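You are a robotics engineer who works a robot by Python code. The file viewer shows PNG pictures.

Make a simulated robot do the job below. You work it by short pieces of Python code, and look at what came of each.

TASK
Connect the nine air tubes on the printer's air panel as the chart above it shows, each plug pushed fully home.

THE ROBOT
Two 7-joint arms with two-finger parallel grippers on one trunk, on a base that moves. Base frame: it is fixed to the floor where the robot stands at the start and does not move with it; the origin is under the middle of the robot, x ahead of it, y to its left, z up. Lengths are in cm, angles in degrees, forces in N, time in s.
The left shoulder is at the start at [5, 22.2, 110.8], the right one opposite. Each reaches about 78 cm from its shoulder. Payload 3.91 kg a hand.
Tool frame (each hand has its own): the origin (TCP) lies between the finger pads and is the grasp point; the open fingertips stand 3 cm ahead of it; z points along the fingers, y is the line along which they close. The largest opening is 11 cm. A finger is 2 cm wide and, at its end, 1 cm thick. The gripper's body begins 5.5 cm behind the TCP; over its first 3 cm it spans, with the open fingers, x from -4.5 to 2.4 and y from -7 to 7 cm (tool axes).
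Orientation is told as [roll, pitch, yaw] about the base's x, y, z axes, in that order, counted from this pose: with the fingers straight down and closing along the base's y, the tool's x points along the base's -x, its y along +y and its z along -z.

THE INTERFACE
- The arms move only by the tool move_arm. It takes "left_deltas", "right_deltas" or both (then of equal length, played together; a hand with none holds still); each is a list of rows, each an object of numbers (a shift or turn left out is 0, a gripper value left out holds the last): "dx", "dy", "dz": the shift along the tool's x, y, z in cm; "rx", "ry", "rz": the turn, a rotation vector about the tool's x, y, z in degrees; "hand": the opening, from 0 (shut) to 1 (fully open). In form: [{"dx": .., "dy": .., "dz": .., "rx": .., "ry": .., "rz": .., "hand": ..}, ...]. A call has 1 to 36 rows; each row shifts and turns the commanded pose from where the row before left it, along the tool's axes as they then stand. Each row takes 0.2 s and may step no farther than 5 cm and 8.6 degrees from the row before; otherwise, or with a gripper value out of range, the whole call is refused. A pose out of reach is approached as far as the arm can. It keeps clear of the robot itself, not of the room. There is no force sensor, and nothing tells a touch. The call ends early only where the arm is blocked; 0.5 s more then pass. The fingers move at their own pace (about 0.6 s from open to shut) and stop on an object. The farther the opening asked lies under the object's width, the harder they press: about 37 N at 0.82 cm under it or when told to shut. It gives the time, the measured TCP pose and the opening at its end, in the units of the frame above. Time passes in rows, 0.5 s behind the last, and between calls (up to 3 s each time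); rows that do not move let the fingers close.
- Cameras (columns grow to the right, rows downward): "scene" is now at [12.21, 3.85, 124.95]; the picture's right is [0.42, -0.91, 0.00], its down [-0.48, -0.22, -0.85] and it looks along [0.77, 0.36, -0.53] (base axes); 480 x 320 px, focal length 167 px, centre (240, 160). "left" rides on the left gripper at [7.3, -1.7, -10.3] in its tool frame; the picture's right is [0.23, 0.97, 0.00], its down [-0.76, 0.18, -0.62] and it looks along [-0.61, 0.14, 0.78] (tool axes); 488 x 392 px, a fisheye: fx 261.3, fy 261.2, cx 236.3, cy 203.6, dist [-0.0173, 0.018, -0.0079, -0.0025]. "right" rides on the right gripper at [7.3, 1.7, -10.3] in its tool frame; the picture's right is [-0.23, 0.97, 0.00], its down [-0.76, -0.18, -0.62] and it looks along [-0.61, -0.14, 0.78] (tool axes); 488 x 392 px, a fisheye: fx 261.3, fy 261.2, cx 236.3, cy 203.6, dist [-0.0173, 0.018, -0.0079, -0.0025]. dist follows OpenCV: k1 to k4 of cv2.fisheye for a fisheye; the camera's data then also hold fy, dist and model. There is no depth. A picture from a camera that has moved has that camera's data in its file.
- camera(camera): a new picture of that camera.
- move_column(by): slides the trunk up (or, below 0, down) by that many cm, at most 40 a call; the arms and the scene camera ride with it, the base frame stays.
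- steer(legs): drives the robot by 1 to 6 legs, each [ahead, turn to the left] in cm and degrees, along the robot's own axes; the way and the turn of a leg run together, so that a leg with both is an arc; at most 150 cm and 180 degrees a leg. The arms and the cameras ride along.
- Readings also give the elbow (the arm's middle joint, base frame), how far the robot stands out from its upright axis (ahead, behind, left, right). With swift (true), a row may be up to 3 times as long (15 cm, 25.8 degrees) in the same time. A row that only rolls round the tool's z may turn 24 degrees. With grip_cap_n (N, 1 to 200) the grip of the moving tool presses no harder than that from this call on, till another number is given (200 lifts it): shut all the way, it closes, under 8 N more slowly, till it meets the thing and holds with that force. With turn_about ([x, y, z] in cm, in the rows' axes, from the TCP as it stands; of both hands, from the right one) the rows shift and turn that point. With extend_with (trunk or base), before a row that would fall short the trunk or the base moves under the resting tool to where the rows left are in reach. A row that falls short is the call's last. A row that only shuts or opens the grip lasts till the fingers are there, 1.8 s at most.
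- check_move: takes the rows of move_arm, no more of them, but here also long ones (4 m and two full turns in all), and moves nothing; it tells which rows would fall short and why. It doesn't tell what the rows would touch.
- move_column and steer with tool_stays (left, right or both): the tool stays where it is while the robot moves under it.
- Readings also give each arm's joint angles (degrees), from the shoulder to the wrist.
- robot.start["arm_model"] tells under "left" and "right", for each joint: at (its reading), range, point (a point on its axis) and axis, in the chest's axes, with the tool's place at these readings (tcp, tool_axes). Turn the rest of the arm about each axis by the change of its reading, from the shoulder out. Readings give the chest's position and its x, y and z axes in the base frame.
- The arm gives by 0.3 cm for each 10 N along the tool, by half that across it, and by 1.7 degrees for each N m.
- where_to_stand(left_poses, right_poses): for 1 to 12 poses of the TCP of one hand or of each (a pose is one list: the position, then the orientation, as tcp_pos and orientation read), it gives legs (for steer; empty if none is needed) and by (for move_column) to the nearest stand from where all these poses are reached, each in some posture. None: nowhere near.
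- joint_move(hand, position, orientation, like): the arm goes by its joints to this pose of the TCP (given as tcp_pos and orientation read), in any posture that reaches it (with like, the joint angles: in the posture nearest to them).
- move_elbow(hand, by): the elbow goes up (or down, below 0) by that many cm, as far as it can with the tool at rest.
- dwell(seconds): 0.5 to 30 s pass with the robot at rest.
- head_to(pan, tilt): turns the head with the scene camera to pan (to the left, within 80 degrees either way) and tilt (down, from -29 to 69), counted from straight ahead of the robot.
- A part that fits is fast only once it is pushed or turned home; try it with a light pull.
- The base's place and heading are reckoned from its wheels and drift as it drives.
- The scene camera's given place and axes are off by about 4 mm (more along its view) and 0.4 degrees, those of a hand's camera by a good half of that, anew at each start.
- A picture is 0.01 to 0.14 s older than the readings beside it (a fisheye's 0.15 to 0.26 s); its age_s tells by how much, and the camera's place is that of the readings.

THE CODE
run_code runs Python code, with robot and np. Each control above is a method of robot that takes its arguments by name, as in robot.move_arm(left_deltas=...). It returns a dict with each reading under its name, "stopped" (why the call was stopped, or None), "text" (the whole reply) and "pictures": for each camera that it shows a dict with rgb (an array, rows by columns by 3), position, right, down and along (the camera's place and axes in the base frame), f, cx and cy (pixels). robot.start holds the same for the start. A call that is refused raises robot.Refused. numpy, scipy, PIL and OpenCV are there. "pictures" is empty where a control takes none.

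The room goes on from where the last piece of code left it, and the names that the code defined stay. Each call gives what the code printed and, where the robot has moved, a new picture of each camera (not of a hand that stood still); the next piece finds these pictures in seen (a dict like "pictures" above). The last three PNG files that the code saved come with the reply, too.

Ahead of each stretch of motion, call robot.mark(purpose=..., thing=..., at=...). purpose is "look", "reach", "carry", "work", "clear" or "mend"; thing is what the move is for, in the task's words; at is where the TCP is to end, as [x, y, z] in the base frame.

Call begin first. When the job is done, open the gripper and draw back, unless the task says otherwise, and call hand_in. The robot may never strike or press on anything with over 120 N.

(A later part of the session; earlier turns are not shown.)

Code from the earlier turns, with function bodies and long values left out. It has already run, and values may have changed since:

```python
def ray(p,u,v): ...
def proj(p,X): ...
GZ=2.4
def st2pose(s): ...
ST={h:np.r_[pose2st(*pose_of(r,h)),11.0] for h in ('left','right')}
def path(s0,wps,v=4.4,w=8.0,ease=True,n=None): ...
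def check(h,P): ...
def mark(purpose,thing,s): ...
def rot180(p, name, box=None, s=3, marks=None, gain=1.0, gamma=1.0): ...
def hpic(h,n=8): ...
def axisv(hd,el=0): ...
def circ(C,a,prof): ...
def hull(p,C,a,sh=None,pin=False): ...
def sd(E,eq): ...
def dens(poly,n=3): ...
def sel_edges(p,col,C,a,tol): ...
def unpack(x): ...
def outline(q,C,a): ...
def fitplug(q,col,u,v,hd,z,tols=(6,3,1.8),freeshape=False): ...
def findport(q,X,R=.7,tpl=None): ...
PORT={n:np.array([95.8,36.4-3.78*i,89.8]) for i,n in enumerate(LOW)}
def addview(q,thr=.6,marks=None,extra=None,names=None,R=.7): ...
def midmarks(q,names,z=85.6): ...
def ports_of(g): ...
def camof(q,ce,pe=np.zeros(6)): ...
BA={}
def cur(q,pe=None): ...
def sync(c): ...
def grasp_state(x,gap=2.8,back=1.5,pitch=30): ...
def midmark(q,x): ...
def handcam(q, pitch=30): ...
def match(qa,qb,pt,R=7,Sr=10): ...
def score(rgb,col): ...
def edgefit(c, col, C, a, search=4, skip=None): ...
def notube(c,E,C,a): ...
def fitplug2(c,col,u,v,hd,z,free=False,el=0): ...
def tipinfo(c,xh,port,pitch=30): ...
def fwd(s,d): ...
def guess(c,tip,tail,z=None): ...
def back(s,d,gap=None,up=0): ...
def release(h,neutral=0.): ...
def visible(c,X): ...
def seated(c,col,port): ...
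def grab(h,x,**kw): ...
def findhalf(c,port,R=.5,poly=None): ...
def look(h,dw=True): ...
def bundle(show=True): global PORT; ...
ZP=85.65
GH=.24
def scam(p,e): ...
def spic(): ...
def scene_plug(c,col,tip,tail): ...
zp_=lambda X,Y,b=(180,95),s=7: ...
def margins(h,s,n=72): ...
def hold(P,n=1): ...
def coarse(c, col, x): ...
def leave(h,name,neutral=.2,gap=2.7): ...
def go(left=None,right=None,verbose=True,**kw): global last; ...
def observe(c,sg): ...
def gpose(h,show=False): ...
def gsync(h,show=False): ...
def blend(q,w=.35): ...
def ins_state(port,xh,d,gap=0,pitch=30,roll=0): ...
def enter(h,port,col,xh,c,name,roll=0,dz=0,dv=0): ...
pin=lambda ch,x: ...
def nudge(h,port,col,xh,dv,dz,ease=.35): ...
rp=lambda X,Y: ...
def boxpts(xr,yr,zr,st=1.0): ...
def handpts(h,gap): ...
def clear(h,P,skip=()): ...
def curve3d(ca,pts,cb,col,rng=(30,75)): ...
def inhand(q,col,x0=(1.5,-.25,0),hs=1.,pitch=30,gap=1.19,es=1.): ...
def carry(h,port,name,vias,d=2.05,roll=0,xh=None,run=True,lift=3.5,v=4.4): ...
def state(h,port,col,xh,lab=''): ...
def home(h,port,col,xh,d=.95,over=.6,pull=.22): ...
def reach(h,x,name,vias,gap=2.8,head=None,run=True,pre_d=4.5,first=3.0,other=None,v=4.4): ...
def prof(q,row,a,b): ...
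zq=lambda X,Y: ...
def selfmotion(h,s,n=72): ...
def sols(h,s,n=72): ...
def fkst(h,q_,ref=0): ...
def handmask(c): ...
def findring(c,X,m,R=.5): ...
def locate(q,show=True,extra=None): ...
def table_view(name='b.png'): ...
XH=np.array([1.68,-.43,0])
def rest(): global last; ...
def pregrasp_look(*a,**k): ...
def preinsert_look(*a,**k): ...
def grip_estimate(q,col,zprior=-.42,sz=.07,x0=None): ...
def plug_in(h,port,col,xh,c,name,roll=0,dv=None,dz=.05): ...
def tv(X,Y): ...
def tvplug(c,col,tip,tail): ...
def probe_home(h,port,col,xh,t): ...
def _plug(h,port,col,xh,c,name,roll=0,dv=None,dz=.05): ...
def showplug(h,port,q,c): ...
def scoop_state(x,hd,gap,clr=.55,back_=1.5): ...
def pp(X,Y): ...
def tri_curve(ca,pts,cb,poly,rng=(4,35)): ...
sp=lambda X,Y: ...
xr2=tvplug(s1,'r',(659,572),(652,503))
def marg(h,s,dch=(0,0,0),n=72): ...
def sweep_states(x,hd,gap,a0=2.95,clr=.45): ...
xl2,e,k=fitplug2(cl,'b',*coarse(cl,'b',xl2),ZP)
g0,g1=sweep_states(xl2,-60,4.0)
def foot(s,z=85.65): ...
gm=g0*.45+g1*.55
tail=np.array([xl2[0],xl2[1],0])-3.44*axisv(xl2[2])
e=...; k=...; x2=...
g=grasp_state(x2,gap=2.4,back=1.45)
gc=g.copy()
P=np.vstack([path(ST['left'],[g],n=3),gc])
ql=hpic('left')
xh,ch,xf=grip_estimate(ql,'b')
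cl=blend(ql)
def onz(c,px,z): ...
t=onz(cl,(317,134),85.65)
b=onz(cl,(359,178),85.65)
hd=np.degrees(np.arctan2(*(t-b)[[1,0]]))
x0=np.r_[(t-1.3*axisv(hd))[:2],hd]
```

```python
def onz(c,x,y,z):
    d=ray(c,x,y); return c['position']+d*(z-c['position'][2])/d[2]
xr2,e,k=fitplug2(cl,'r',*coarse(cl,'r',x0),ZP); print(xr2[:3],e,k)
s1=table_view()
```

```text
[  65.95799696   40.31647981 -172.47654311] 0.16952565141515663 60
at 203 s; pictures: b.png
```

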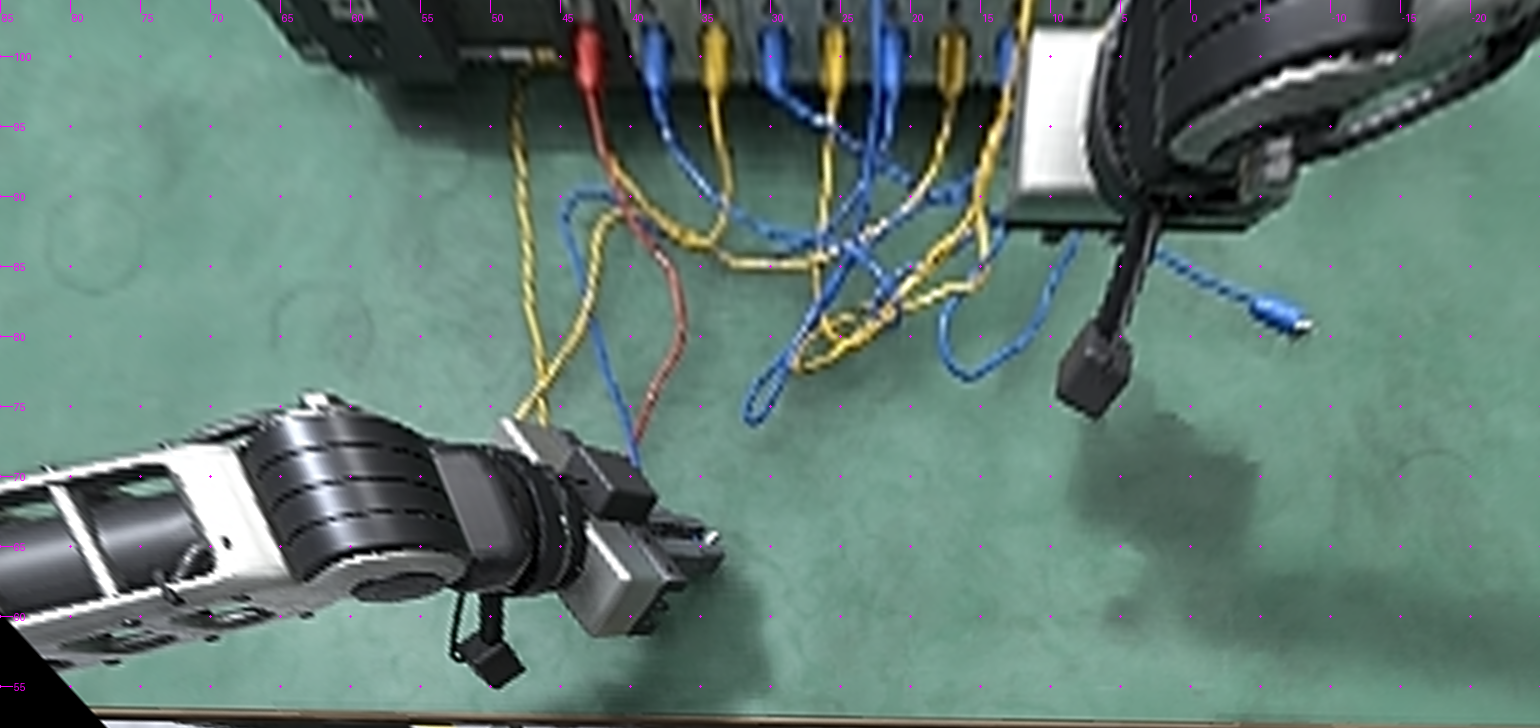

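```python
sync(cl); z0=BA['zp']+GH
s_end=np.array([63.8,32.9,z0+.03,-115,30,0,0]); s_mid=np.array([64.7,33.7,z0+.7,-83,30,0,0])
so=s_end.copy(); so[6]=2.4
sb=fwd(so,-1.0); sb[2]=z0
P=np.vstack([path(ST['left'],[s_mid,s_end]),so,sb,sb]); print(len(P),check('left',P),sb)
mark('mend','blue tube plug for GATE ROD',sb)
go(left=P)
ql=hpic('left'); cl=blend(ql); x0=np.r_[(s_end[:3]+.55*axisv(-115))[:2],-115]
x2,e,k=fitplug2(cl,'b',*coarse(cl,'b',x0),ZP); print(x2[:3],e,k,x0,'ahead of G',(np.r_[x2[:2],0]-(cl['p_t']+GZ*cl['R_t'][:,2]))@axisv(-115))
rot180(ql,'a.png',(170,90,300,215),7,gamma=.7,marks=outline(cl,[x2[0],x2[1],ZP],axisv(x2[2])))
```

```text
13 every row is in reach [  62.80001375   32.90524383   85.89       -115.           30.            0.            2.4       ]
left cmd [  62.8    32.91   85.89 -115.     30.      0.      2.4 ] meas-cmd [ 0.57  0.04  0.16 -0.4  -0.3   0.52] gap 2.38 q [56.9, 57.2, -84.7, 118.0, 89.5, -61.8, -61.5] elbow [ 53.  67. 111.] chest z 120.7 t 205.8
chain-reading [-0.51 -0.06 -0.21] [-0.07  0.47  0.15]
[  63.52826711   32.9271741  -113.42516805] 0.14408012884339882 79 [  63.56755996   32.40153072 -115.        ] ahead of G -0.19898499352705457
at 206 s; pictures: scene, left, a.png
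```

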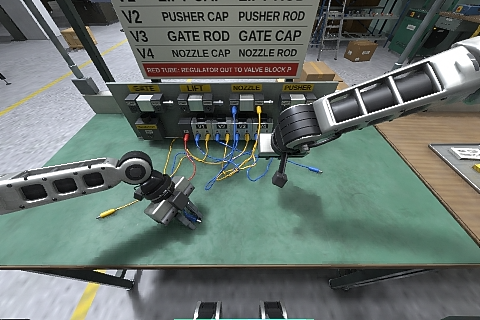

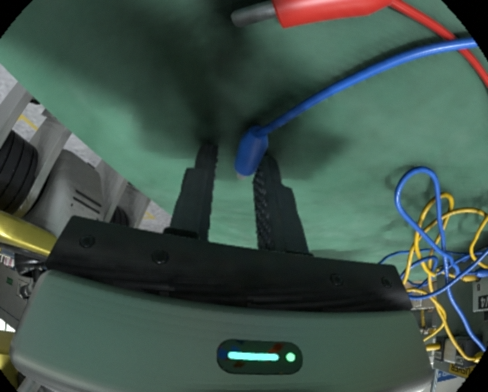

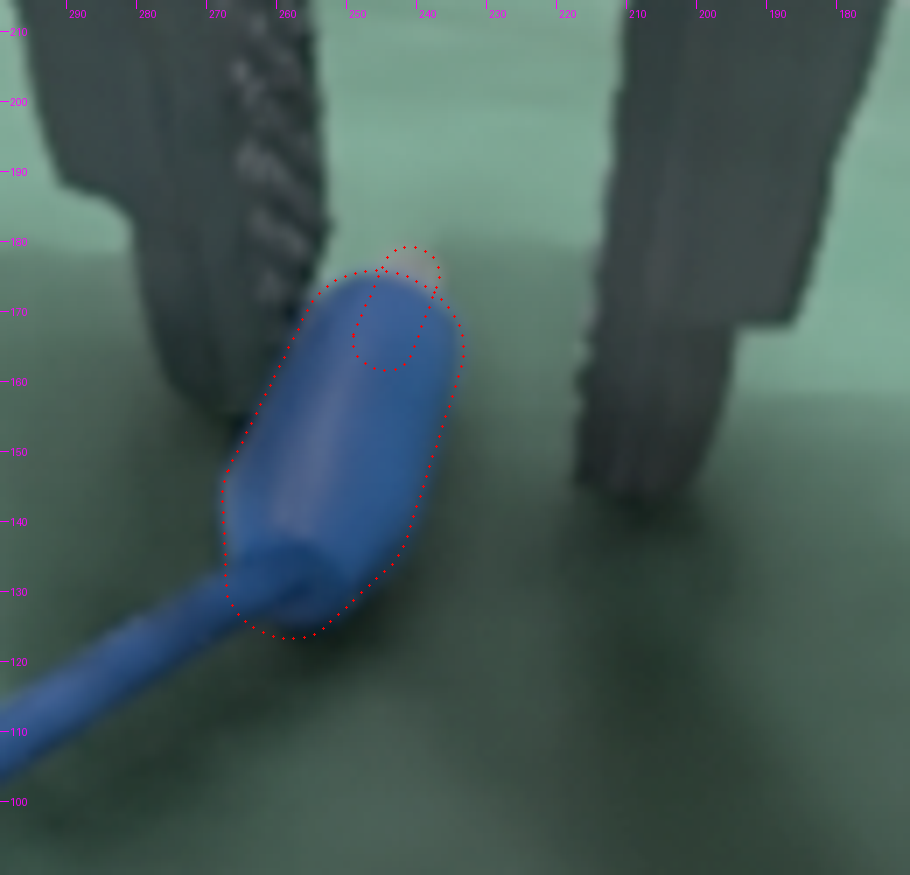

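```python
gsync('left'); print(ST['left'])
g=grasp_state(x2,gap=2.4,back=1.55)
w=ST['left'].copy(); w[:3]=g[:3]+1.3*axisv(x2[2]); w[2]+=.25
w2=g.copy(); w2[2]+=.2
P=np.array([w,w2,g,g]); print(P.round(2))
go(left=P)
ql=hpic('left'); cl=blend(ql)
x3,e,k=fitplug2(cl,'b',*coarse(cl,'b',x2),ZP); d=np.r_[x3[:2],0]-(cl['p_t']+GZ*cl['R_t'][:,2]); print(x3[:3],e,k,'ahead of G',d@axisv(x2[2]),'lat',d@axisv(x2[2]+90))
if 1.25<d@axisv(x2[2])<1.85:
    gc=g.copy(); gc[6]=0; go(left=[gc]); ql=hpic('left'); xh,ch,xf=grip_estimate(ql,'b')
rot180(ql,'a.png',(170,90,300,215),7,gamma=.7)
```

```text
[  62.81094029   32.92926814   85.83428664 -115.18615511   29.97007191    0.08714998    2.4       ]
[[  63.63   33.16   86.14 -115.19   29.97    0.09    2.4 ]
 [  64.14   34.35   86.09 -113.43   30.      0.      2.4 ]
 [  64.14   34.35   85.89 -113.43   30.      0.      2.4 ]
 [  64.14   34.35   85.89 -113.43   30.      0.      2.4 ]]
left cmd [  64.14   34.35   85.89 -113.43   30.      0.      2.4 ] meas-cmd [ 0.05 -0.07  0.08 -0.07  0.1   0.  ] gap 2.45 q [56.6, 58.7, -83.8, 116.1, 91.9, -61.8, -63.7] elbow [ 53.  67. 111.] chest z 120.6 t 206.8
chain-reading [ 0.11  0.19 -0.23] [0.2  0.02 0.17]
[  63.74136616   32.93434806 -113.05826534] 0.10514468598884719 65 ahead of G 1.377933469691587 lat 0.20943753032076226
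left cmd [  64.14   34.35   85.89 -113.43   30.      0.      0.  ] meas-cmd [ 0.06 -0.12  0.12 -0.02 -0.1  -0.09] gap 1.23 q [56.8, 58.5, -83.7, 115.9, 91.8, -62.1, -63.6] elbow [ 53.  67. 111.] chest z 120.59 t 207.4
free fit [ 1.36 -0.21 -0.19] res 0.14 35 -> used [ 1.75 -0.42 -0.  ]
at 207 s; pictures: scene, left, a.png
```

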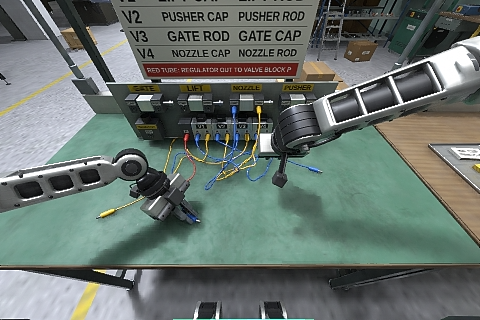

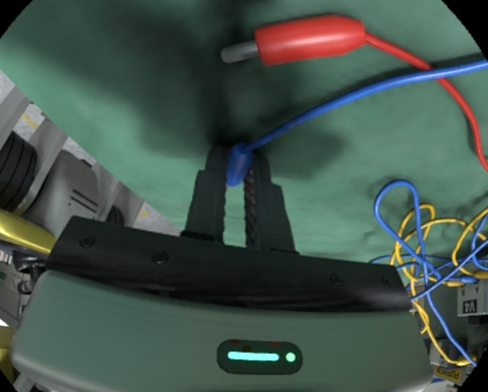

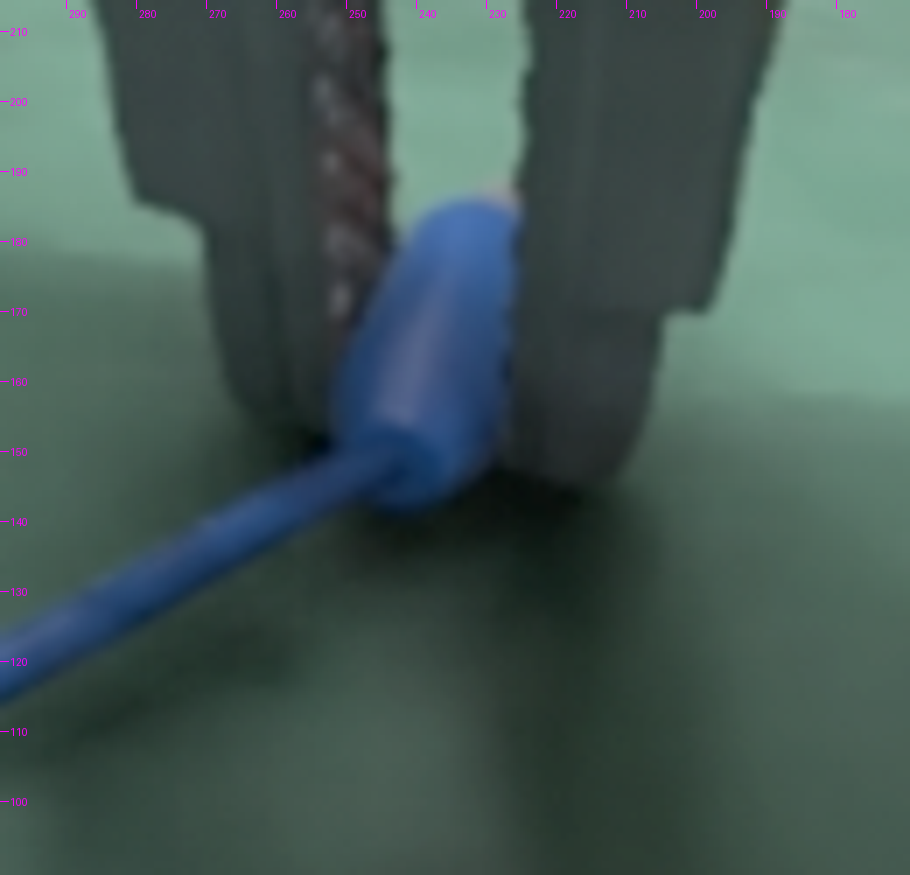

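```python
P=carry('left','GR','blue tube plug to GATE ROD',[[69,39,96.5,-100],[78,44,103,-50]],xh=xh)
xh,c,q,ob=preinsert_look('left','GR','b',x0=xh)
```

```text
19 every row is in reach {'body': (6.4, 'cyl'), 'wrist': (11.5, 'plate'), 'cam': (8.3, 'table'), 'fing': (2.4, 'cyl')}
left cmd [ 92.06  47.85 102.03  -0.3   30.     0.     0.  ] meas-cmd [ 0.15 -0.16 -0.13  0.35 -0.1   0.43] gap 1.23 q [80.9, 50.8, -76.9, 91.9, 64.5, -73.6, 42.1] elbow [ 58.  65. 117.] chest z 120.22 t 211.5
free fit [ 1.2  -0.14  0.41] res 0.2 31 -> used [ 1.66 -0.38  0.  ]
pose corr [-0.11 -0.07 -0.09 -0.   -0.11  0.03] {'V1A': (0.96, 0.26, [0.1, 0.2]), 'V1B': (0.97, 0.18, [0.2, 0.3]), 'V2A': (0.95, 0.23, [-0.0, 0.0]), 'V2B': (0.97, 0.19, [0.1, 0.0]), 'P': (0.68, 0.17, [-0.5, 0.6]), 'REG': (0.58, 1.0, [-0.4, 0.0]), 'GC': (0.68, 1.0, [0.7, -0.0]), 'GR': (0.75, 0.24, [0.8, -0.2]), 'LC': (0.66, 1.0, [-0.3, -0.1]), 'LR': (0.57, 1.0, [-0.1, -0.2])}
{'shoulder': array([-2.13, -0.23, -0.03]), 'tip': array([-0.83, -0.23, -0.03]), 'head': 0.1, 'el': -0.0}
at 212 s; pictures: scene, left, a.png
```

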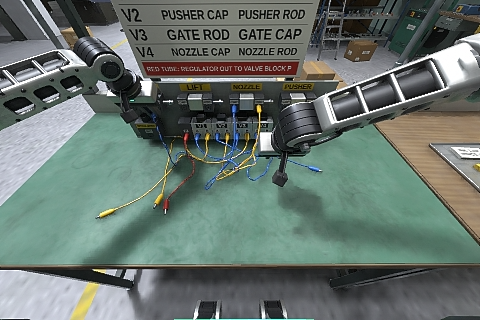

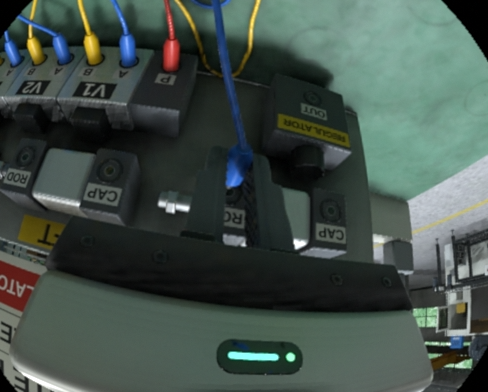

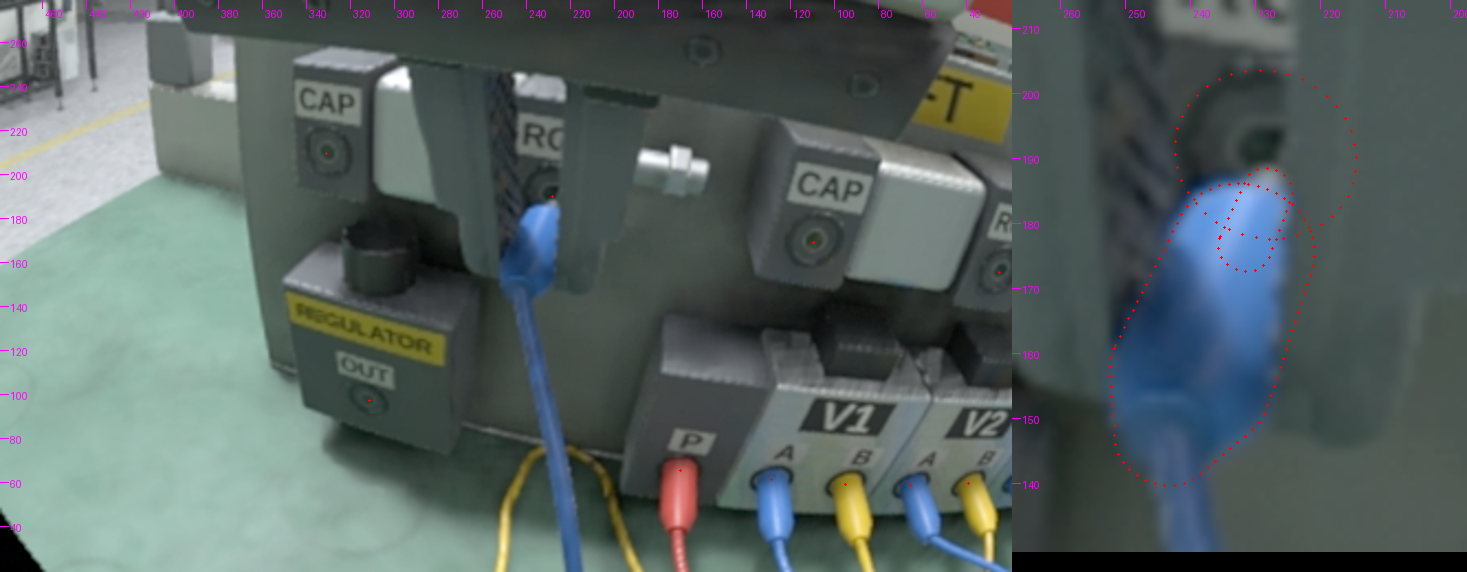

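```python
ok,q,c=plug_in('left','GR','b',xh,c,'blue tube plug into GATE ROD',dv=-.01)
s1=table_view()
```

```text
aligned {'shoulder': array([-1.74,  0.09,  0.06]), 'tip': array([-0.44,  0.09,  0.06]), 'head': 0.1, 'el': -0.0} in hand [ 1.6  -0.38  0.09] ports ['V1A', 'V1B', 'V2A', 'V2B', 'P', 'REG', 'GC', 'LC', 'LR'] meas-cmd [ 0.16  0.2  -0.07  0.2  -0.1  -0.17]
entered {'shoulder': array([-0.95, -0.01,  0.07]), 'tip': array([ 0.35, -0.02,  0.07]), 'head': -0.2, 'el': -0.2} in hand [ 1.55 -0.38  0.01] ports ['V1A', 'V1B', 'V2A', 'V2B', 'P', 'REG', 'GC', 'LC', 'LR'] meas-cmd [-0.18  0.07  0.04 -0.05 -0.3  -0.26]
after pull {'shoulder': array([-0.02, -0.03,  0.08]), 'tip': array([ 1.28, -0.04,  0.09]), 'head': -0.2, 'el': 0.3} in hand [ 1.57 -0.38  0.06] ports ['V1A', 'V1B', 'V2A', 'V2B', 'P', 'REG', 'GC', 'LC', 'LR'] meas-cmd [ 0.32  0.05  0.06 -0.2   0.3  -0.35]
OK
at 216 s; pictures: scene, left, a.png, b.png
```

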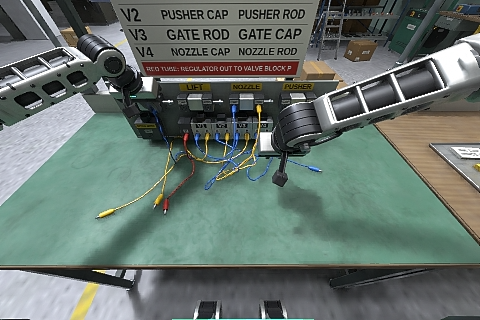

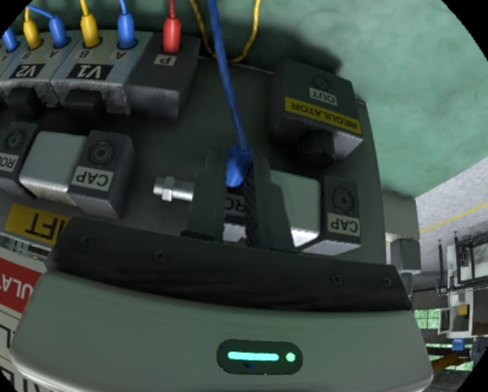

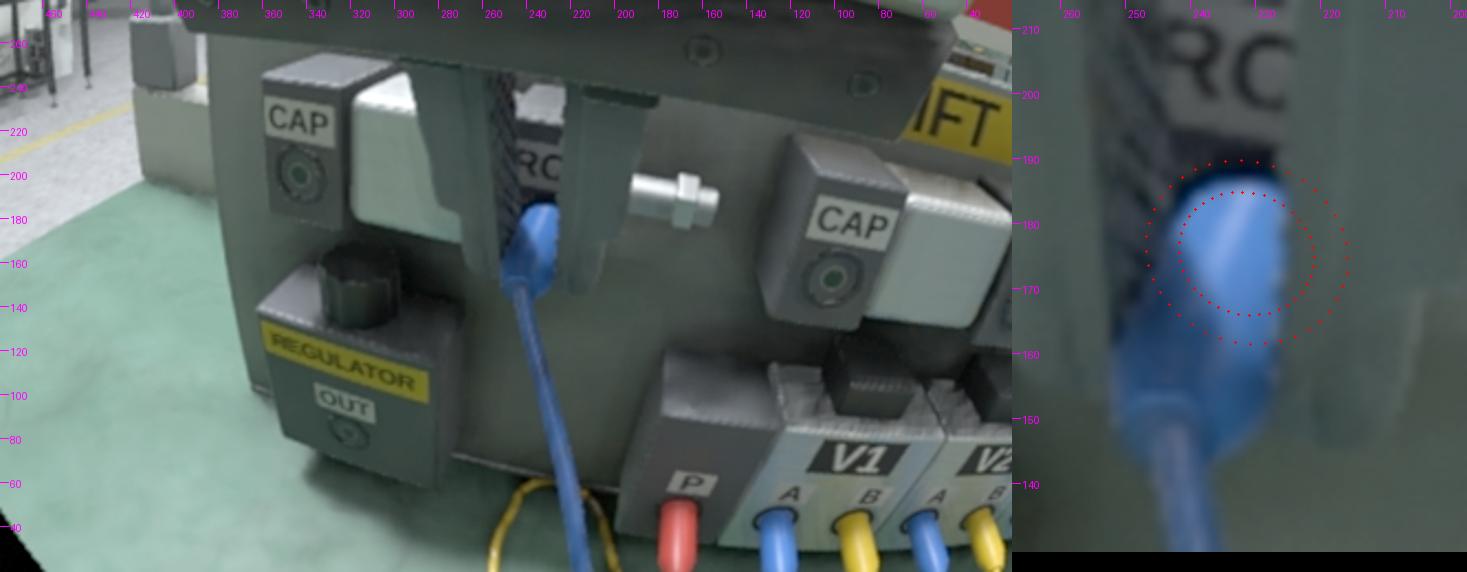

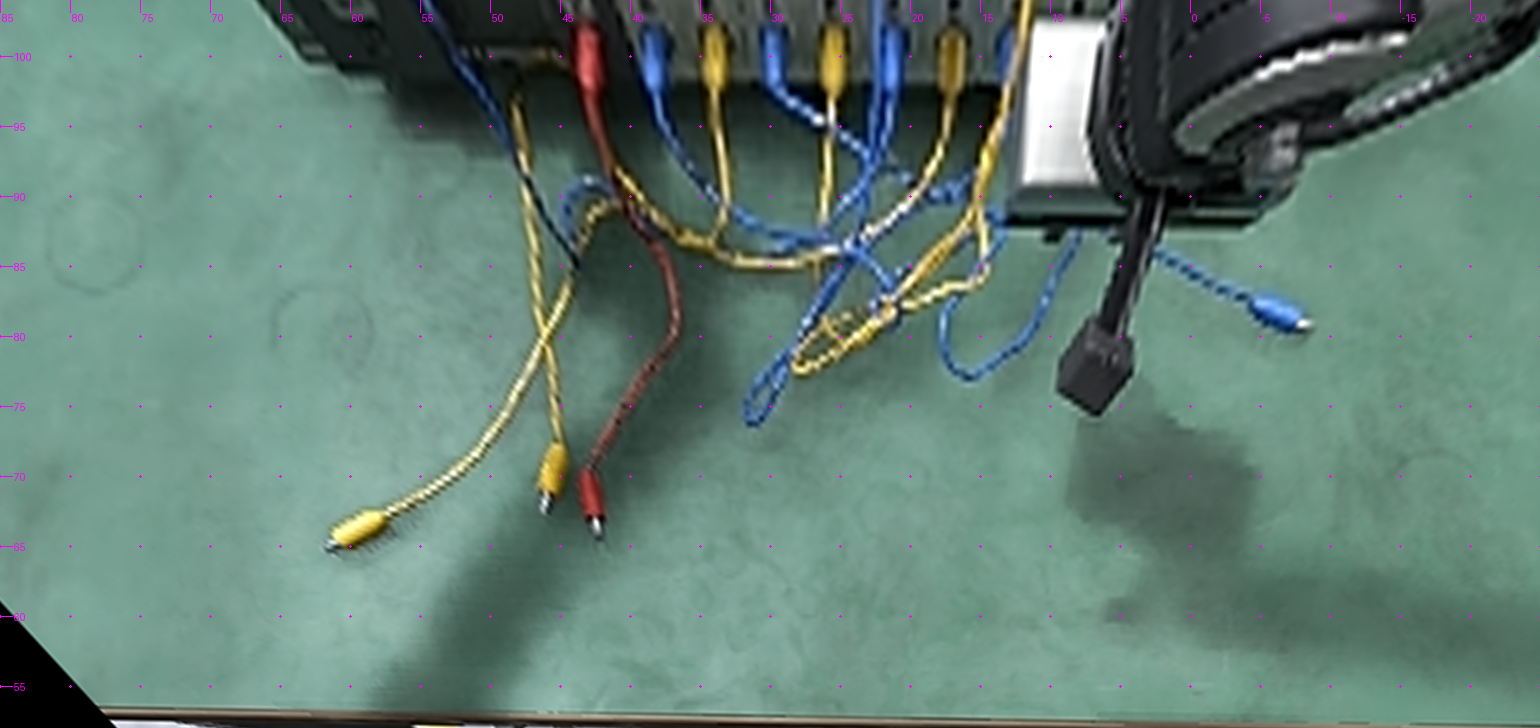

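```python
xr2=tvplug(s1,'r',(599,537),(587,470)); xy2=tvplug(s1,'y',(545,512),(557,444)); xz2=tvplug(s1,'y',(327,547),(388,513)); print(xr2,xy2,xz2)
Lt=tri_curve(c,[(240,145),(232,110),(224,70),(218,35),(213,3)],s1,[proj(s1,tv(*a)) for a in [(415,-10),(440,30),(470,80),(500,130),(525,190),(555,235),(578,258)]])
for hd in (-170,-165,-160,-155):
    g=grasp_state(xr2,gap=2.2); g[3]=hd
    out=[]
    for s in (g,back(g,3.5)):
        p,R=st2pose(s); X=np.vstack(list(handpts('left',2.2).values()))@R.T+p
        out.append((X[:,0].max().round(1),np.linalg.norm(X[:,None]-Lt[None],axis=2).min().round(1)))
    print(hd,out,[(round(m),q_.round(0).tolist()) for m,q_,e in sols('left',g)[:1]],[ (round(m),q_.round(0).tolist()) for m,q_,e in sols('left',g) if q_[4]>0][:1])
for ro in (0,-10,-15,-20,-25):
    s=ins_state('REG',XH,0,roll=ro); p,R=st2pose(s); X=np.vstack(list(handpts('left',1.3).values()))@R.T+p
    print(ro,clear('left',[s]),marg('left',s),np.linalg.norm(X[:,None]-Lt[None],axis=2).min().round(1))
```

```text
[  67.23102167   42.47684809 -171.3664324 ] [ 68.88364254  45.69205392 165.05115838] [ 65.37813437  60.34564592 119.07383444]
[96.  48.1 99.1] 16.25
[94.7 47.1 97.3] 10.01
[90.8 46.  97.9] 4.74
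[88.1 45.4 98.6] 1.15
[86.7 44.9 98. ] 0.01
-170 [(np.float64(85.4), np.float64(3.4)), (np.float64(87.2), np.float64(0.7))] [(33, [84.0, 45.0, -112.0, 91.0, 110.0, -82.0, -130.0])] [(33, [84.0, 45.0, -112.0, 91.0, 110.0, -82.0, -130.0])]
-165 [(np.float64(85.1), np.float64(4.0)), (np.float64(86.8), np.float64(2.3))] [(34, [85.0, 46.0, -113.0, 91.0, 112.0, -80.0, -127.0])] [(34, [85.0, 46.0, -113.0, 91.0, 112.0, -80.0, -127.0])]
-160 [(np.float64(84.8), np.float64(4.9)), (np.float64(86.4), np.float64(3.8))] [(34, [80.0, 49.0, -107.0, 92.0, 110.0, -81.0, -122.0])] [(34, [80.0, 49.0, -107.0, 92.0, 110.0, -81.0, -122.0])]
-155 [(np.float64(84.4), np.float64(5.8)), (np.float64(86.0), np.float64(5.3))] [(37, [81.0, 50.0, -108.0, 92.0, 111.0, -78.0, -119.0])] [(37, [81.0, 50.0, -108.0, 92.0, 111.0, -78.0, -119.0])]
0 {'body': (-0.1, 'GR'), 'wrist': (4.8, 'cyl'), 'cam': (10.2, 'GR'), 'fing': (0.3, 'reg')} (61, [71.0, 52.0, -82.0, 77.0, 65.0, -54.0, 31.0]) 1.9
-10 {'body': (1.4, 'reg'), 'wrist': (4.8, 'cyl'), 'cam': (10.2, 'table'), 'fing': (0.3, 'reg')} (65, [67.0, 54.0, -76.0, 74.0, 77.0, -50.0, 23.0]) 2.9
-15 {'body': (1.4, 'reg'), 'wrist': (4.8, 'cyl'), 'cam': (10.1, 'table'), 'fing': (0.3, 'reg')} (68, [67.0, 55.0, -77.0, 72.0, 85.0, -47.0, 18.0]) 3.7
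-20 {'body': (1.4, 'reg'), 'wrist': (5.0, 'cyl'), 'cam': (9.9, 'table'), 'fing': (0.3, 'reg')} (67, [68.0, 55.0, -79.0, 69.0, 95.0, -45.0, 12.0]) 4.6
-25 {'body': (1.4, 'reg'), 'wrist': (5.4, 'cyl'), 'cam': (9.7, 'table'), 'fing': (0.3, 'reg')} (64, [59.0, 54.0, -64.0, 66.0, 95.0, -50.0, 7.0]) 5.5
at 216 s; pictures: none, as the robot has not moved
```

```python
gsync('left'); leave('left','blue tube plug in GATE ROD',neutral=.22,gap=2.4)
P=reach('left',xr2,'red tube plug for REGULATOR OUT',[[82,48.5,106,-25],[73,45.5,98,-105]],gap=2.3,head=-163,pre_d=3.8)
assert ST['left'][3]<-150
xr2,cl,ql=pregrasp_look('left','r',xr2)
```

```text
24 every row is in reach {'body': (9.8, 'table'), 'wrist': (8.1, 'GR'), 'cam': (6.1, 'GR'), 'fing': (4.0, 'GR')}
left cmd [  70.53   43.26   89.18 -163.     30.      0.      2.3 ] meas-cmd [-0.01  0.02 -0.05  0.25  0.2  -0.09] gap 2.34 q [67.5, 48.1, -81.7, 88.6, 100.6, -97.5, -122.3] elbow [ 58.  64. 113.] chest z 120.44 t 221.5
chain-reading [-0.06 -0.18  0.01] [-0.06 -0.13 -0.16]
plug [  66.68   42.1  -170.03] moved [-0.55 -0.38  1.34] res 0.08 58
at 222 s; pictures: scene, left, a.png
```

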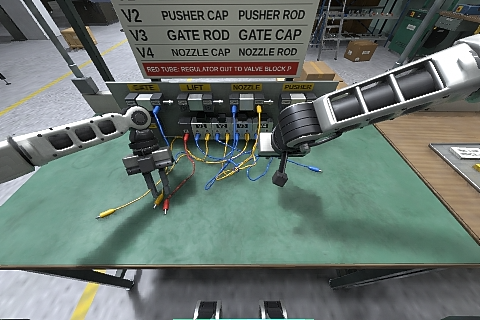

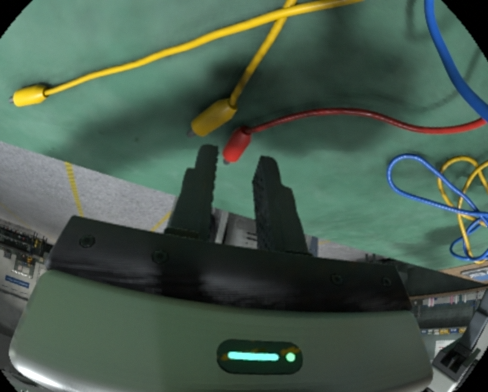

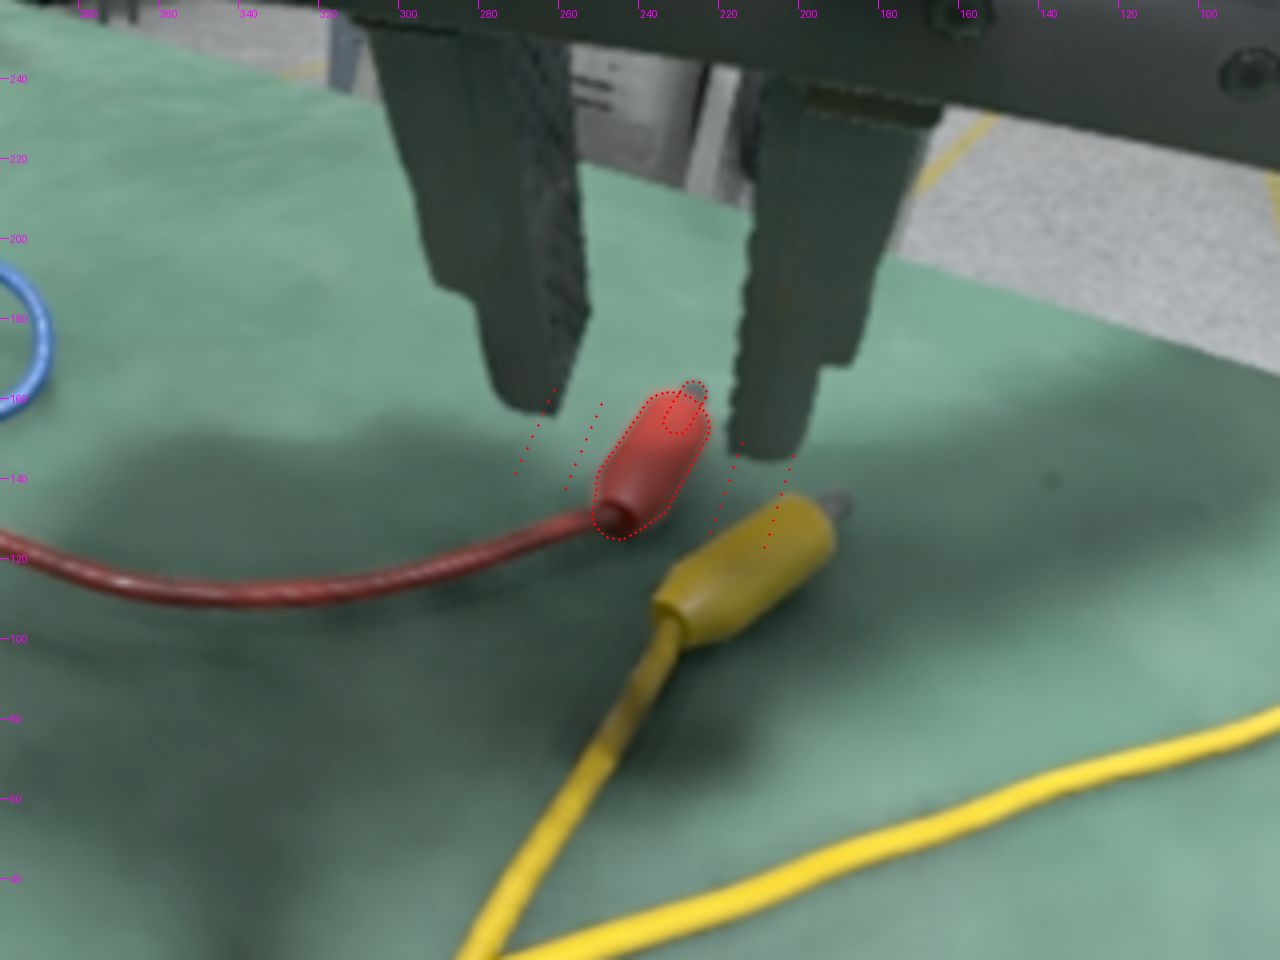

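```python
xy2,e,k=fitplug2(cl,'y',*coarse(cl,'y',xy2),ZP); print(xy2[:3],e,k)
def plug_clear(h,s,x):
    p,R=st2pose(s); X=handpts(h,s[6])['fing']@R.T+p; a=axisv(x[2]); C=np.array([x[0],x[1],ZP]); t=np.clip((X-C)@a,-3.0,0)
    return round(float(np.linalg.norm(X-C-np.outer(t,a),axis=1).min()-.67),2)
g=grasp_state(xr2,gap=2.3); g[3]=-167
print([plug_clear('left',back(g,d),xy2) for d in (0,.5,1,2)],[plug_clear('left',back(g,d),xr2) for d in (0,.5,1,2)])
sync(cl); gc=g.copy(); gc[6]=0
P=np.vstack([path(ST['left'],[g],v=2.5),gc]); print(check('left',P))
if min(plug_clear('left',back(g,d),xy2) for d in (0,.5,1,2))>.2:
    go(left=P); ql=hpic('left'); xh,ch,xf=grip_estimate(ql,'r')
```

```text
[ 68.45460143  45.39390304 166.58405328] 0.1389648015746161 75
[-0.02, -0.02, -0.02, 0.39] [0.43, 0.43, 0.43, 0.78]
every row is in reach
at 222 s; pictures: scene
```

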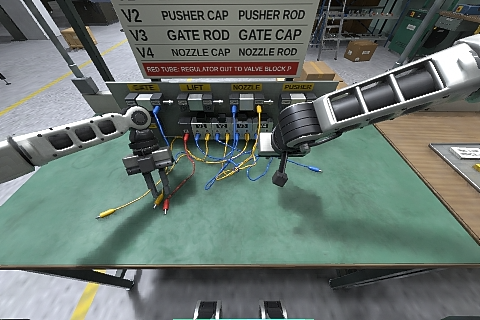

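```python
g=grasp_state(xr2,gap=2.3); g[:2]+=.2*axisv(g[3]+90)[:2]
print([plug_clear('left',back(g,d),xy2) for d in (0,.5,1,2)],[plug_clear('left',back(g,d),xr2) for d in (0,.5,1,2)])
w=g.copy(); w[2]+=1.5; w[:2]-=.5*axisv(g[3])[:2]
gc=g.copy(); gc[6]=0
P=np.vstack([path(ST['left'],[w,g],v=2.2),gc]); print(check('left',P))
r=go(left=P); ql=hpic('left'); xh,ch,xf=grip_estimate(ql,'r')
```

```text
[0.16, 0.16, 0.16, 0.49] [0.28, 0.28, 0.29, 0.69]
every row is in reach
left cmd [  68.19   42.16   85.89 -170.03   30.      0.      0.  ] meas-cmd [-0.01  0.02  0.07  0.03 -0.1   0.  ] gap 1.19 q [64.0, 46.8, -83.7, 92.2, 96.4, -95.1, -124.9] elbow [ 58.  63. 111.] chest z 120.44 t 223.5
free fit [ 1.13 -0.15  0.36] res 0.09 35 -> used [ 1.61 -0.41  0.  ]
at 224 s; pictures: scene, left
```

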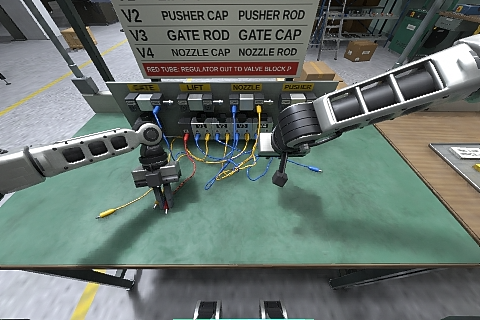

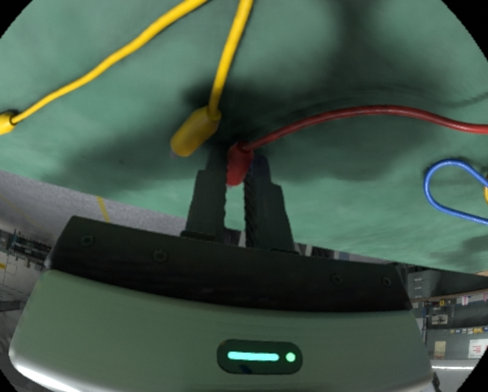

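```python
P=carry('left','REG','red tube plug to REGULATOR OUT',[[71.5,46.5,92.5,-130],[77,52.5,93.5,-60,30,-5]],roll=-15,xh=xh,lift=3)
print(np.linalg.norm(P[:,:3]-2*np.c_[np.cos(np.radians(P[:,3])),np.sin(np.radians(P[:,3])),0*P[:,3]]-(PORT['P']-[3.4,0,0]),axis=1).max())
xh,c,q,ob=preinsert_look('left','REG','r',x0=xh)
```

```text
26 every row is in reach {'body': (2.5, 'GR'), 'wrist': (6.8, 'cyl'), 'cam': (7.2, 'GR'), 'fing': (2.2, 'reg')}
left cmd [ 92.23  54.92  90.26  -0.3   30.   -15.     0.  ] meas-cmd [ 0.04 -0.11 -0.2  -0.09  0.14 -0.08] gap 1.19 q [66.0, 58.4, -77.8, 77.7, 83.7, -46.0, 21.0] elbow [ 54.  67. 114.] chest z 120.54 t 228.9
22.405410062900472
free fit [ 1.12 -0.11  0.51] res 0.2 39 -> used [ 1.66 -0.4   0.  ]
pose corr [-0.01 -0.07 -0.11  0.01  0.01 -0.  ] {'V1A': (0.92, 0.3, [0.1, -0.2]), 'P': (0.73, 0.18, [-0.1, 1.7]), 'REG': (0.73, 0.26, [-0.2, -0.5])}
{'shoulder': array([-2.09, -0.17, -0.08]), 'tip': array([-0.79, -0.17, -0.07]), 'head': -0.1, 'el': 0.1}
at 229 s; pictures: scene, left, a.png
```

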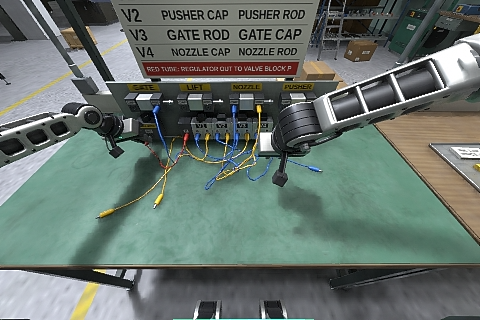

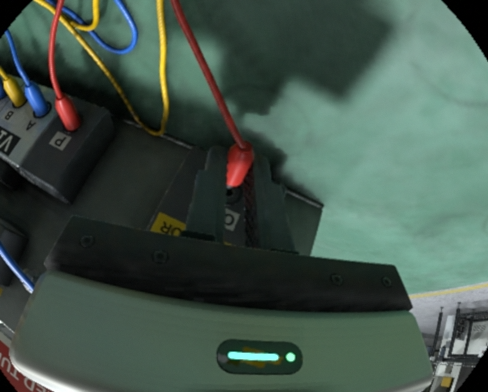

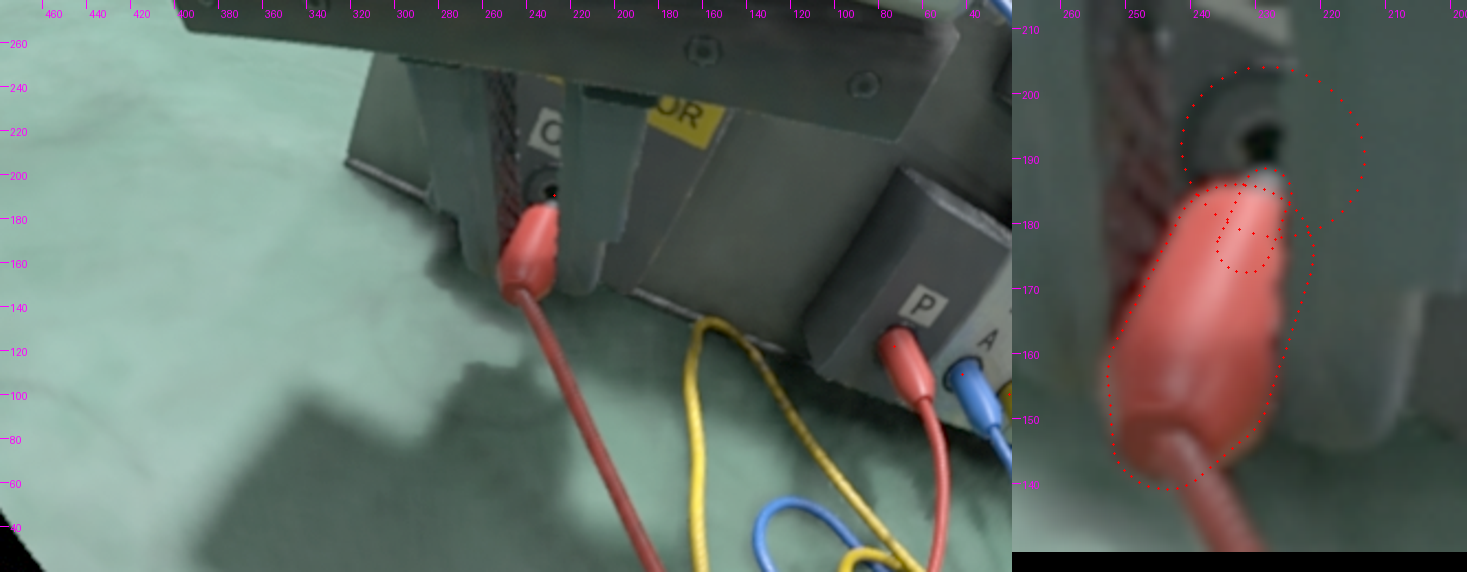

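```python
ok,q,c=plug_in('left','REG','r',xh,c,'red tube plug into REGULATOR OUT',roll=-15,dv=-.03,dz=.03)
s1=table_view()
```

```text
aligned {'shoulder': array([-1.68,  0.01,  0.02]), 'tip': array([-0.38,  0.02,  0.02]), 'head': 0.4, 'el': 0.0} in hand [ 1.11 -0.4  -5.2 ] ports ['V1A', 'P'] meas-cmd [ 0.05  0.25  0.05  0.49  0.02 -0.  ]
entered {'shoulder': array([-0.89, -0.  , -0.06]), 'tip': array([ 0.41, -0.  , -0.07]), 'head': -0.1, 'el': -0.2} in hand [ 1.13 -0.4  -4.63] ports ['V1A', 'P'] meas-cmd [-0.09  0.2  -0.01 -0.05 -0.18 -0.03]
after pull {'shoulder': array([ 0.08, -0.03, -0.05]), 'tip': array([ 1.38, -0.03, -0.04]), 'head': -0.1, 'el': 0.2} in hand [ 1.23 -0.4  -3.87] ports ['V1A', 'P'] meas-cmd [ 0.42  0.06 -0.08 -0.06  0.23  0.03]
OK
at 233 s; pictures: scene, left, a.png, b.png
```

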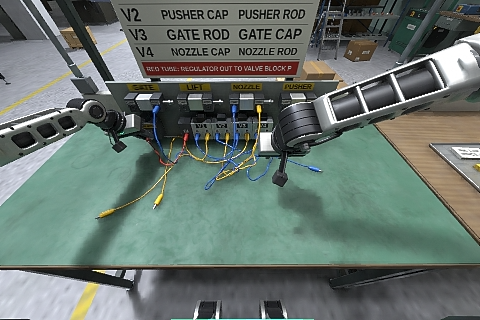

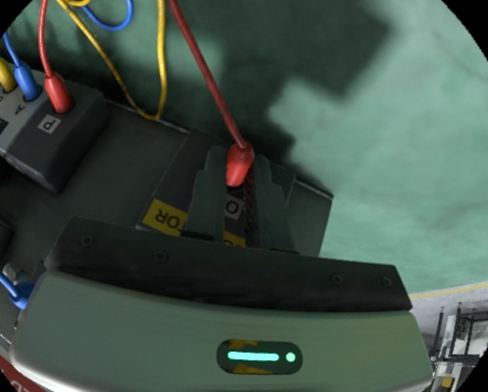

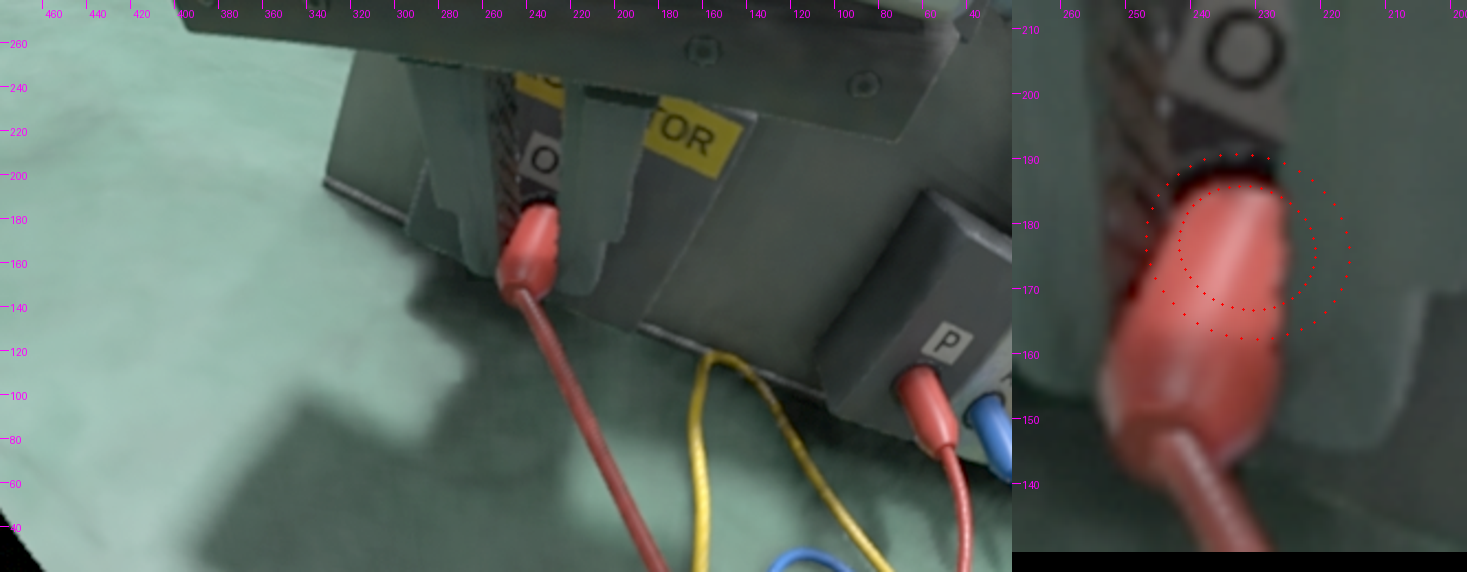

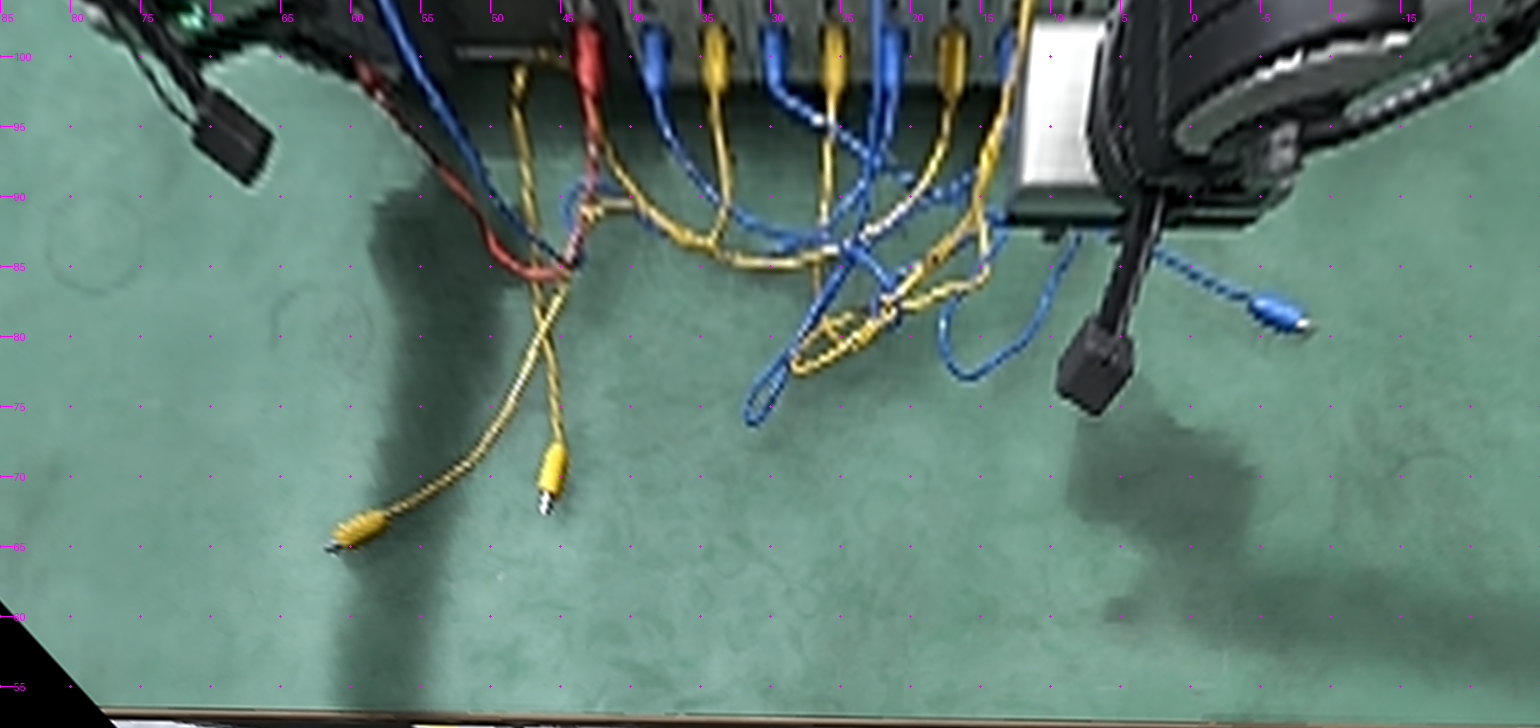

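```python
xz2=tvplug(s1,'y',(327,547),(388,513)); print(xz2)
gsync('left'); leave('left','red tube plug in REGULATOR OUT',neutral=.22,gap=2.5)
rest(); q=hpic('left'); c,ob=locate(q,show=False); print('seated REG',seated(c,'r','REG'),'P',seated(c,'r','P'))
rot180(q,'b.png',(170,110,300,215),7,gamma=.7)
P=reach('left',xz2,'yellow tube plug for GATE CAP',[[83,58,97,12,30,-5],[73,59.5,95.5,75]],gap=2.8)
assert ST['left'][3]>100
xz2,cl,ql=pregrasp_look('left','y',xz2)
```

```text
[ 65.41092901  60.28722864 119.33422368]
seated REG (0.05, 1.15, 46) P (0.09, 1.04, 59)
20 every row is in reach {'body': (5.4, 'GR'), 'wrist': (10.0, 'cyl'), 'cam': (9.8, 'table'), 'fing': (4.5, 'reg')}
left cmd [ 67.25  57.02  89.79 119.33  30.     0.     2.8 ] meas-cmd [ 0.07  0.04 -0.07  0.27  0.1  -0.35] gap 2.83 q [61.0, 61.3, -78.3, 110.3, 66.0, -111.2, 168.1] elbow [ 53.  68. 113.] chest z 120.48 t 238.6
chain-reading [-0.12 -0.18 -0.01] [-0.18  0.21 -0.01]
plug [ 65.15  60.34 119.74] moved [-0.26  0.05  0.41] res 0.09 56
at 239 s; pictures: scene, left, b.png, a.png
```

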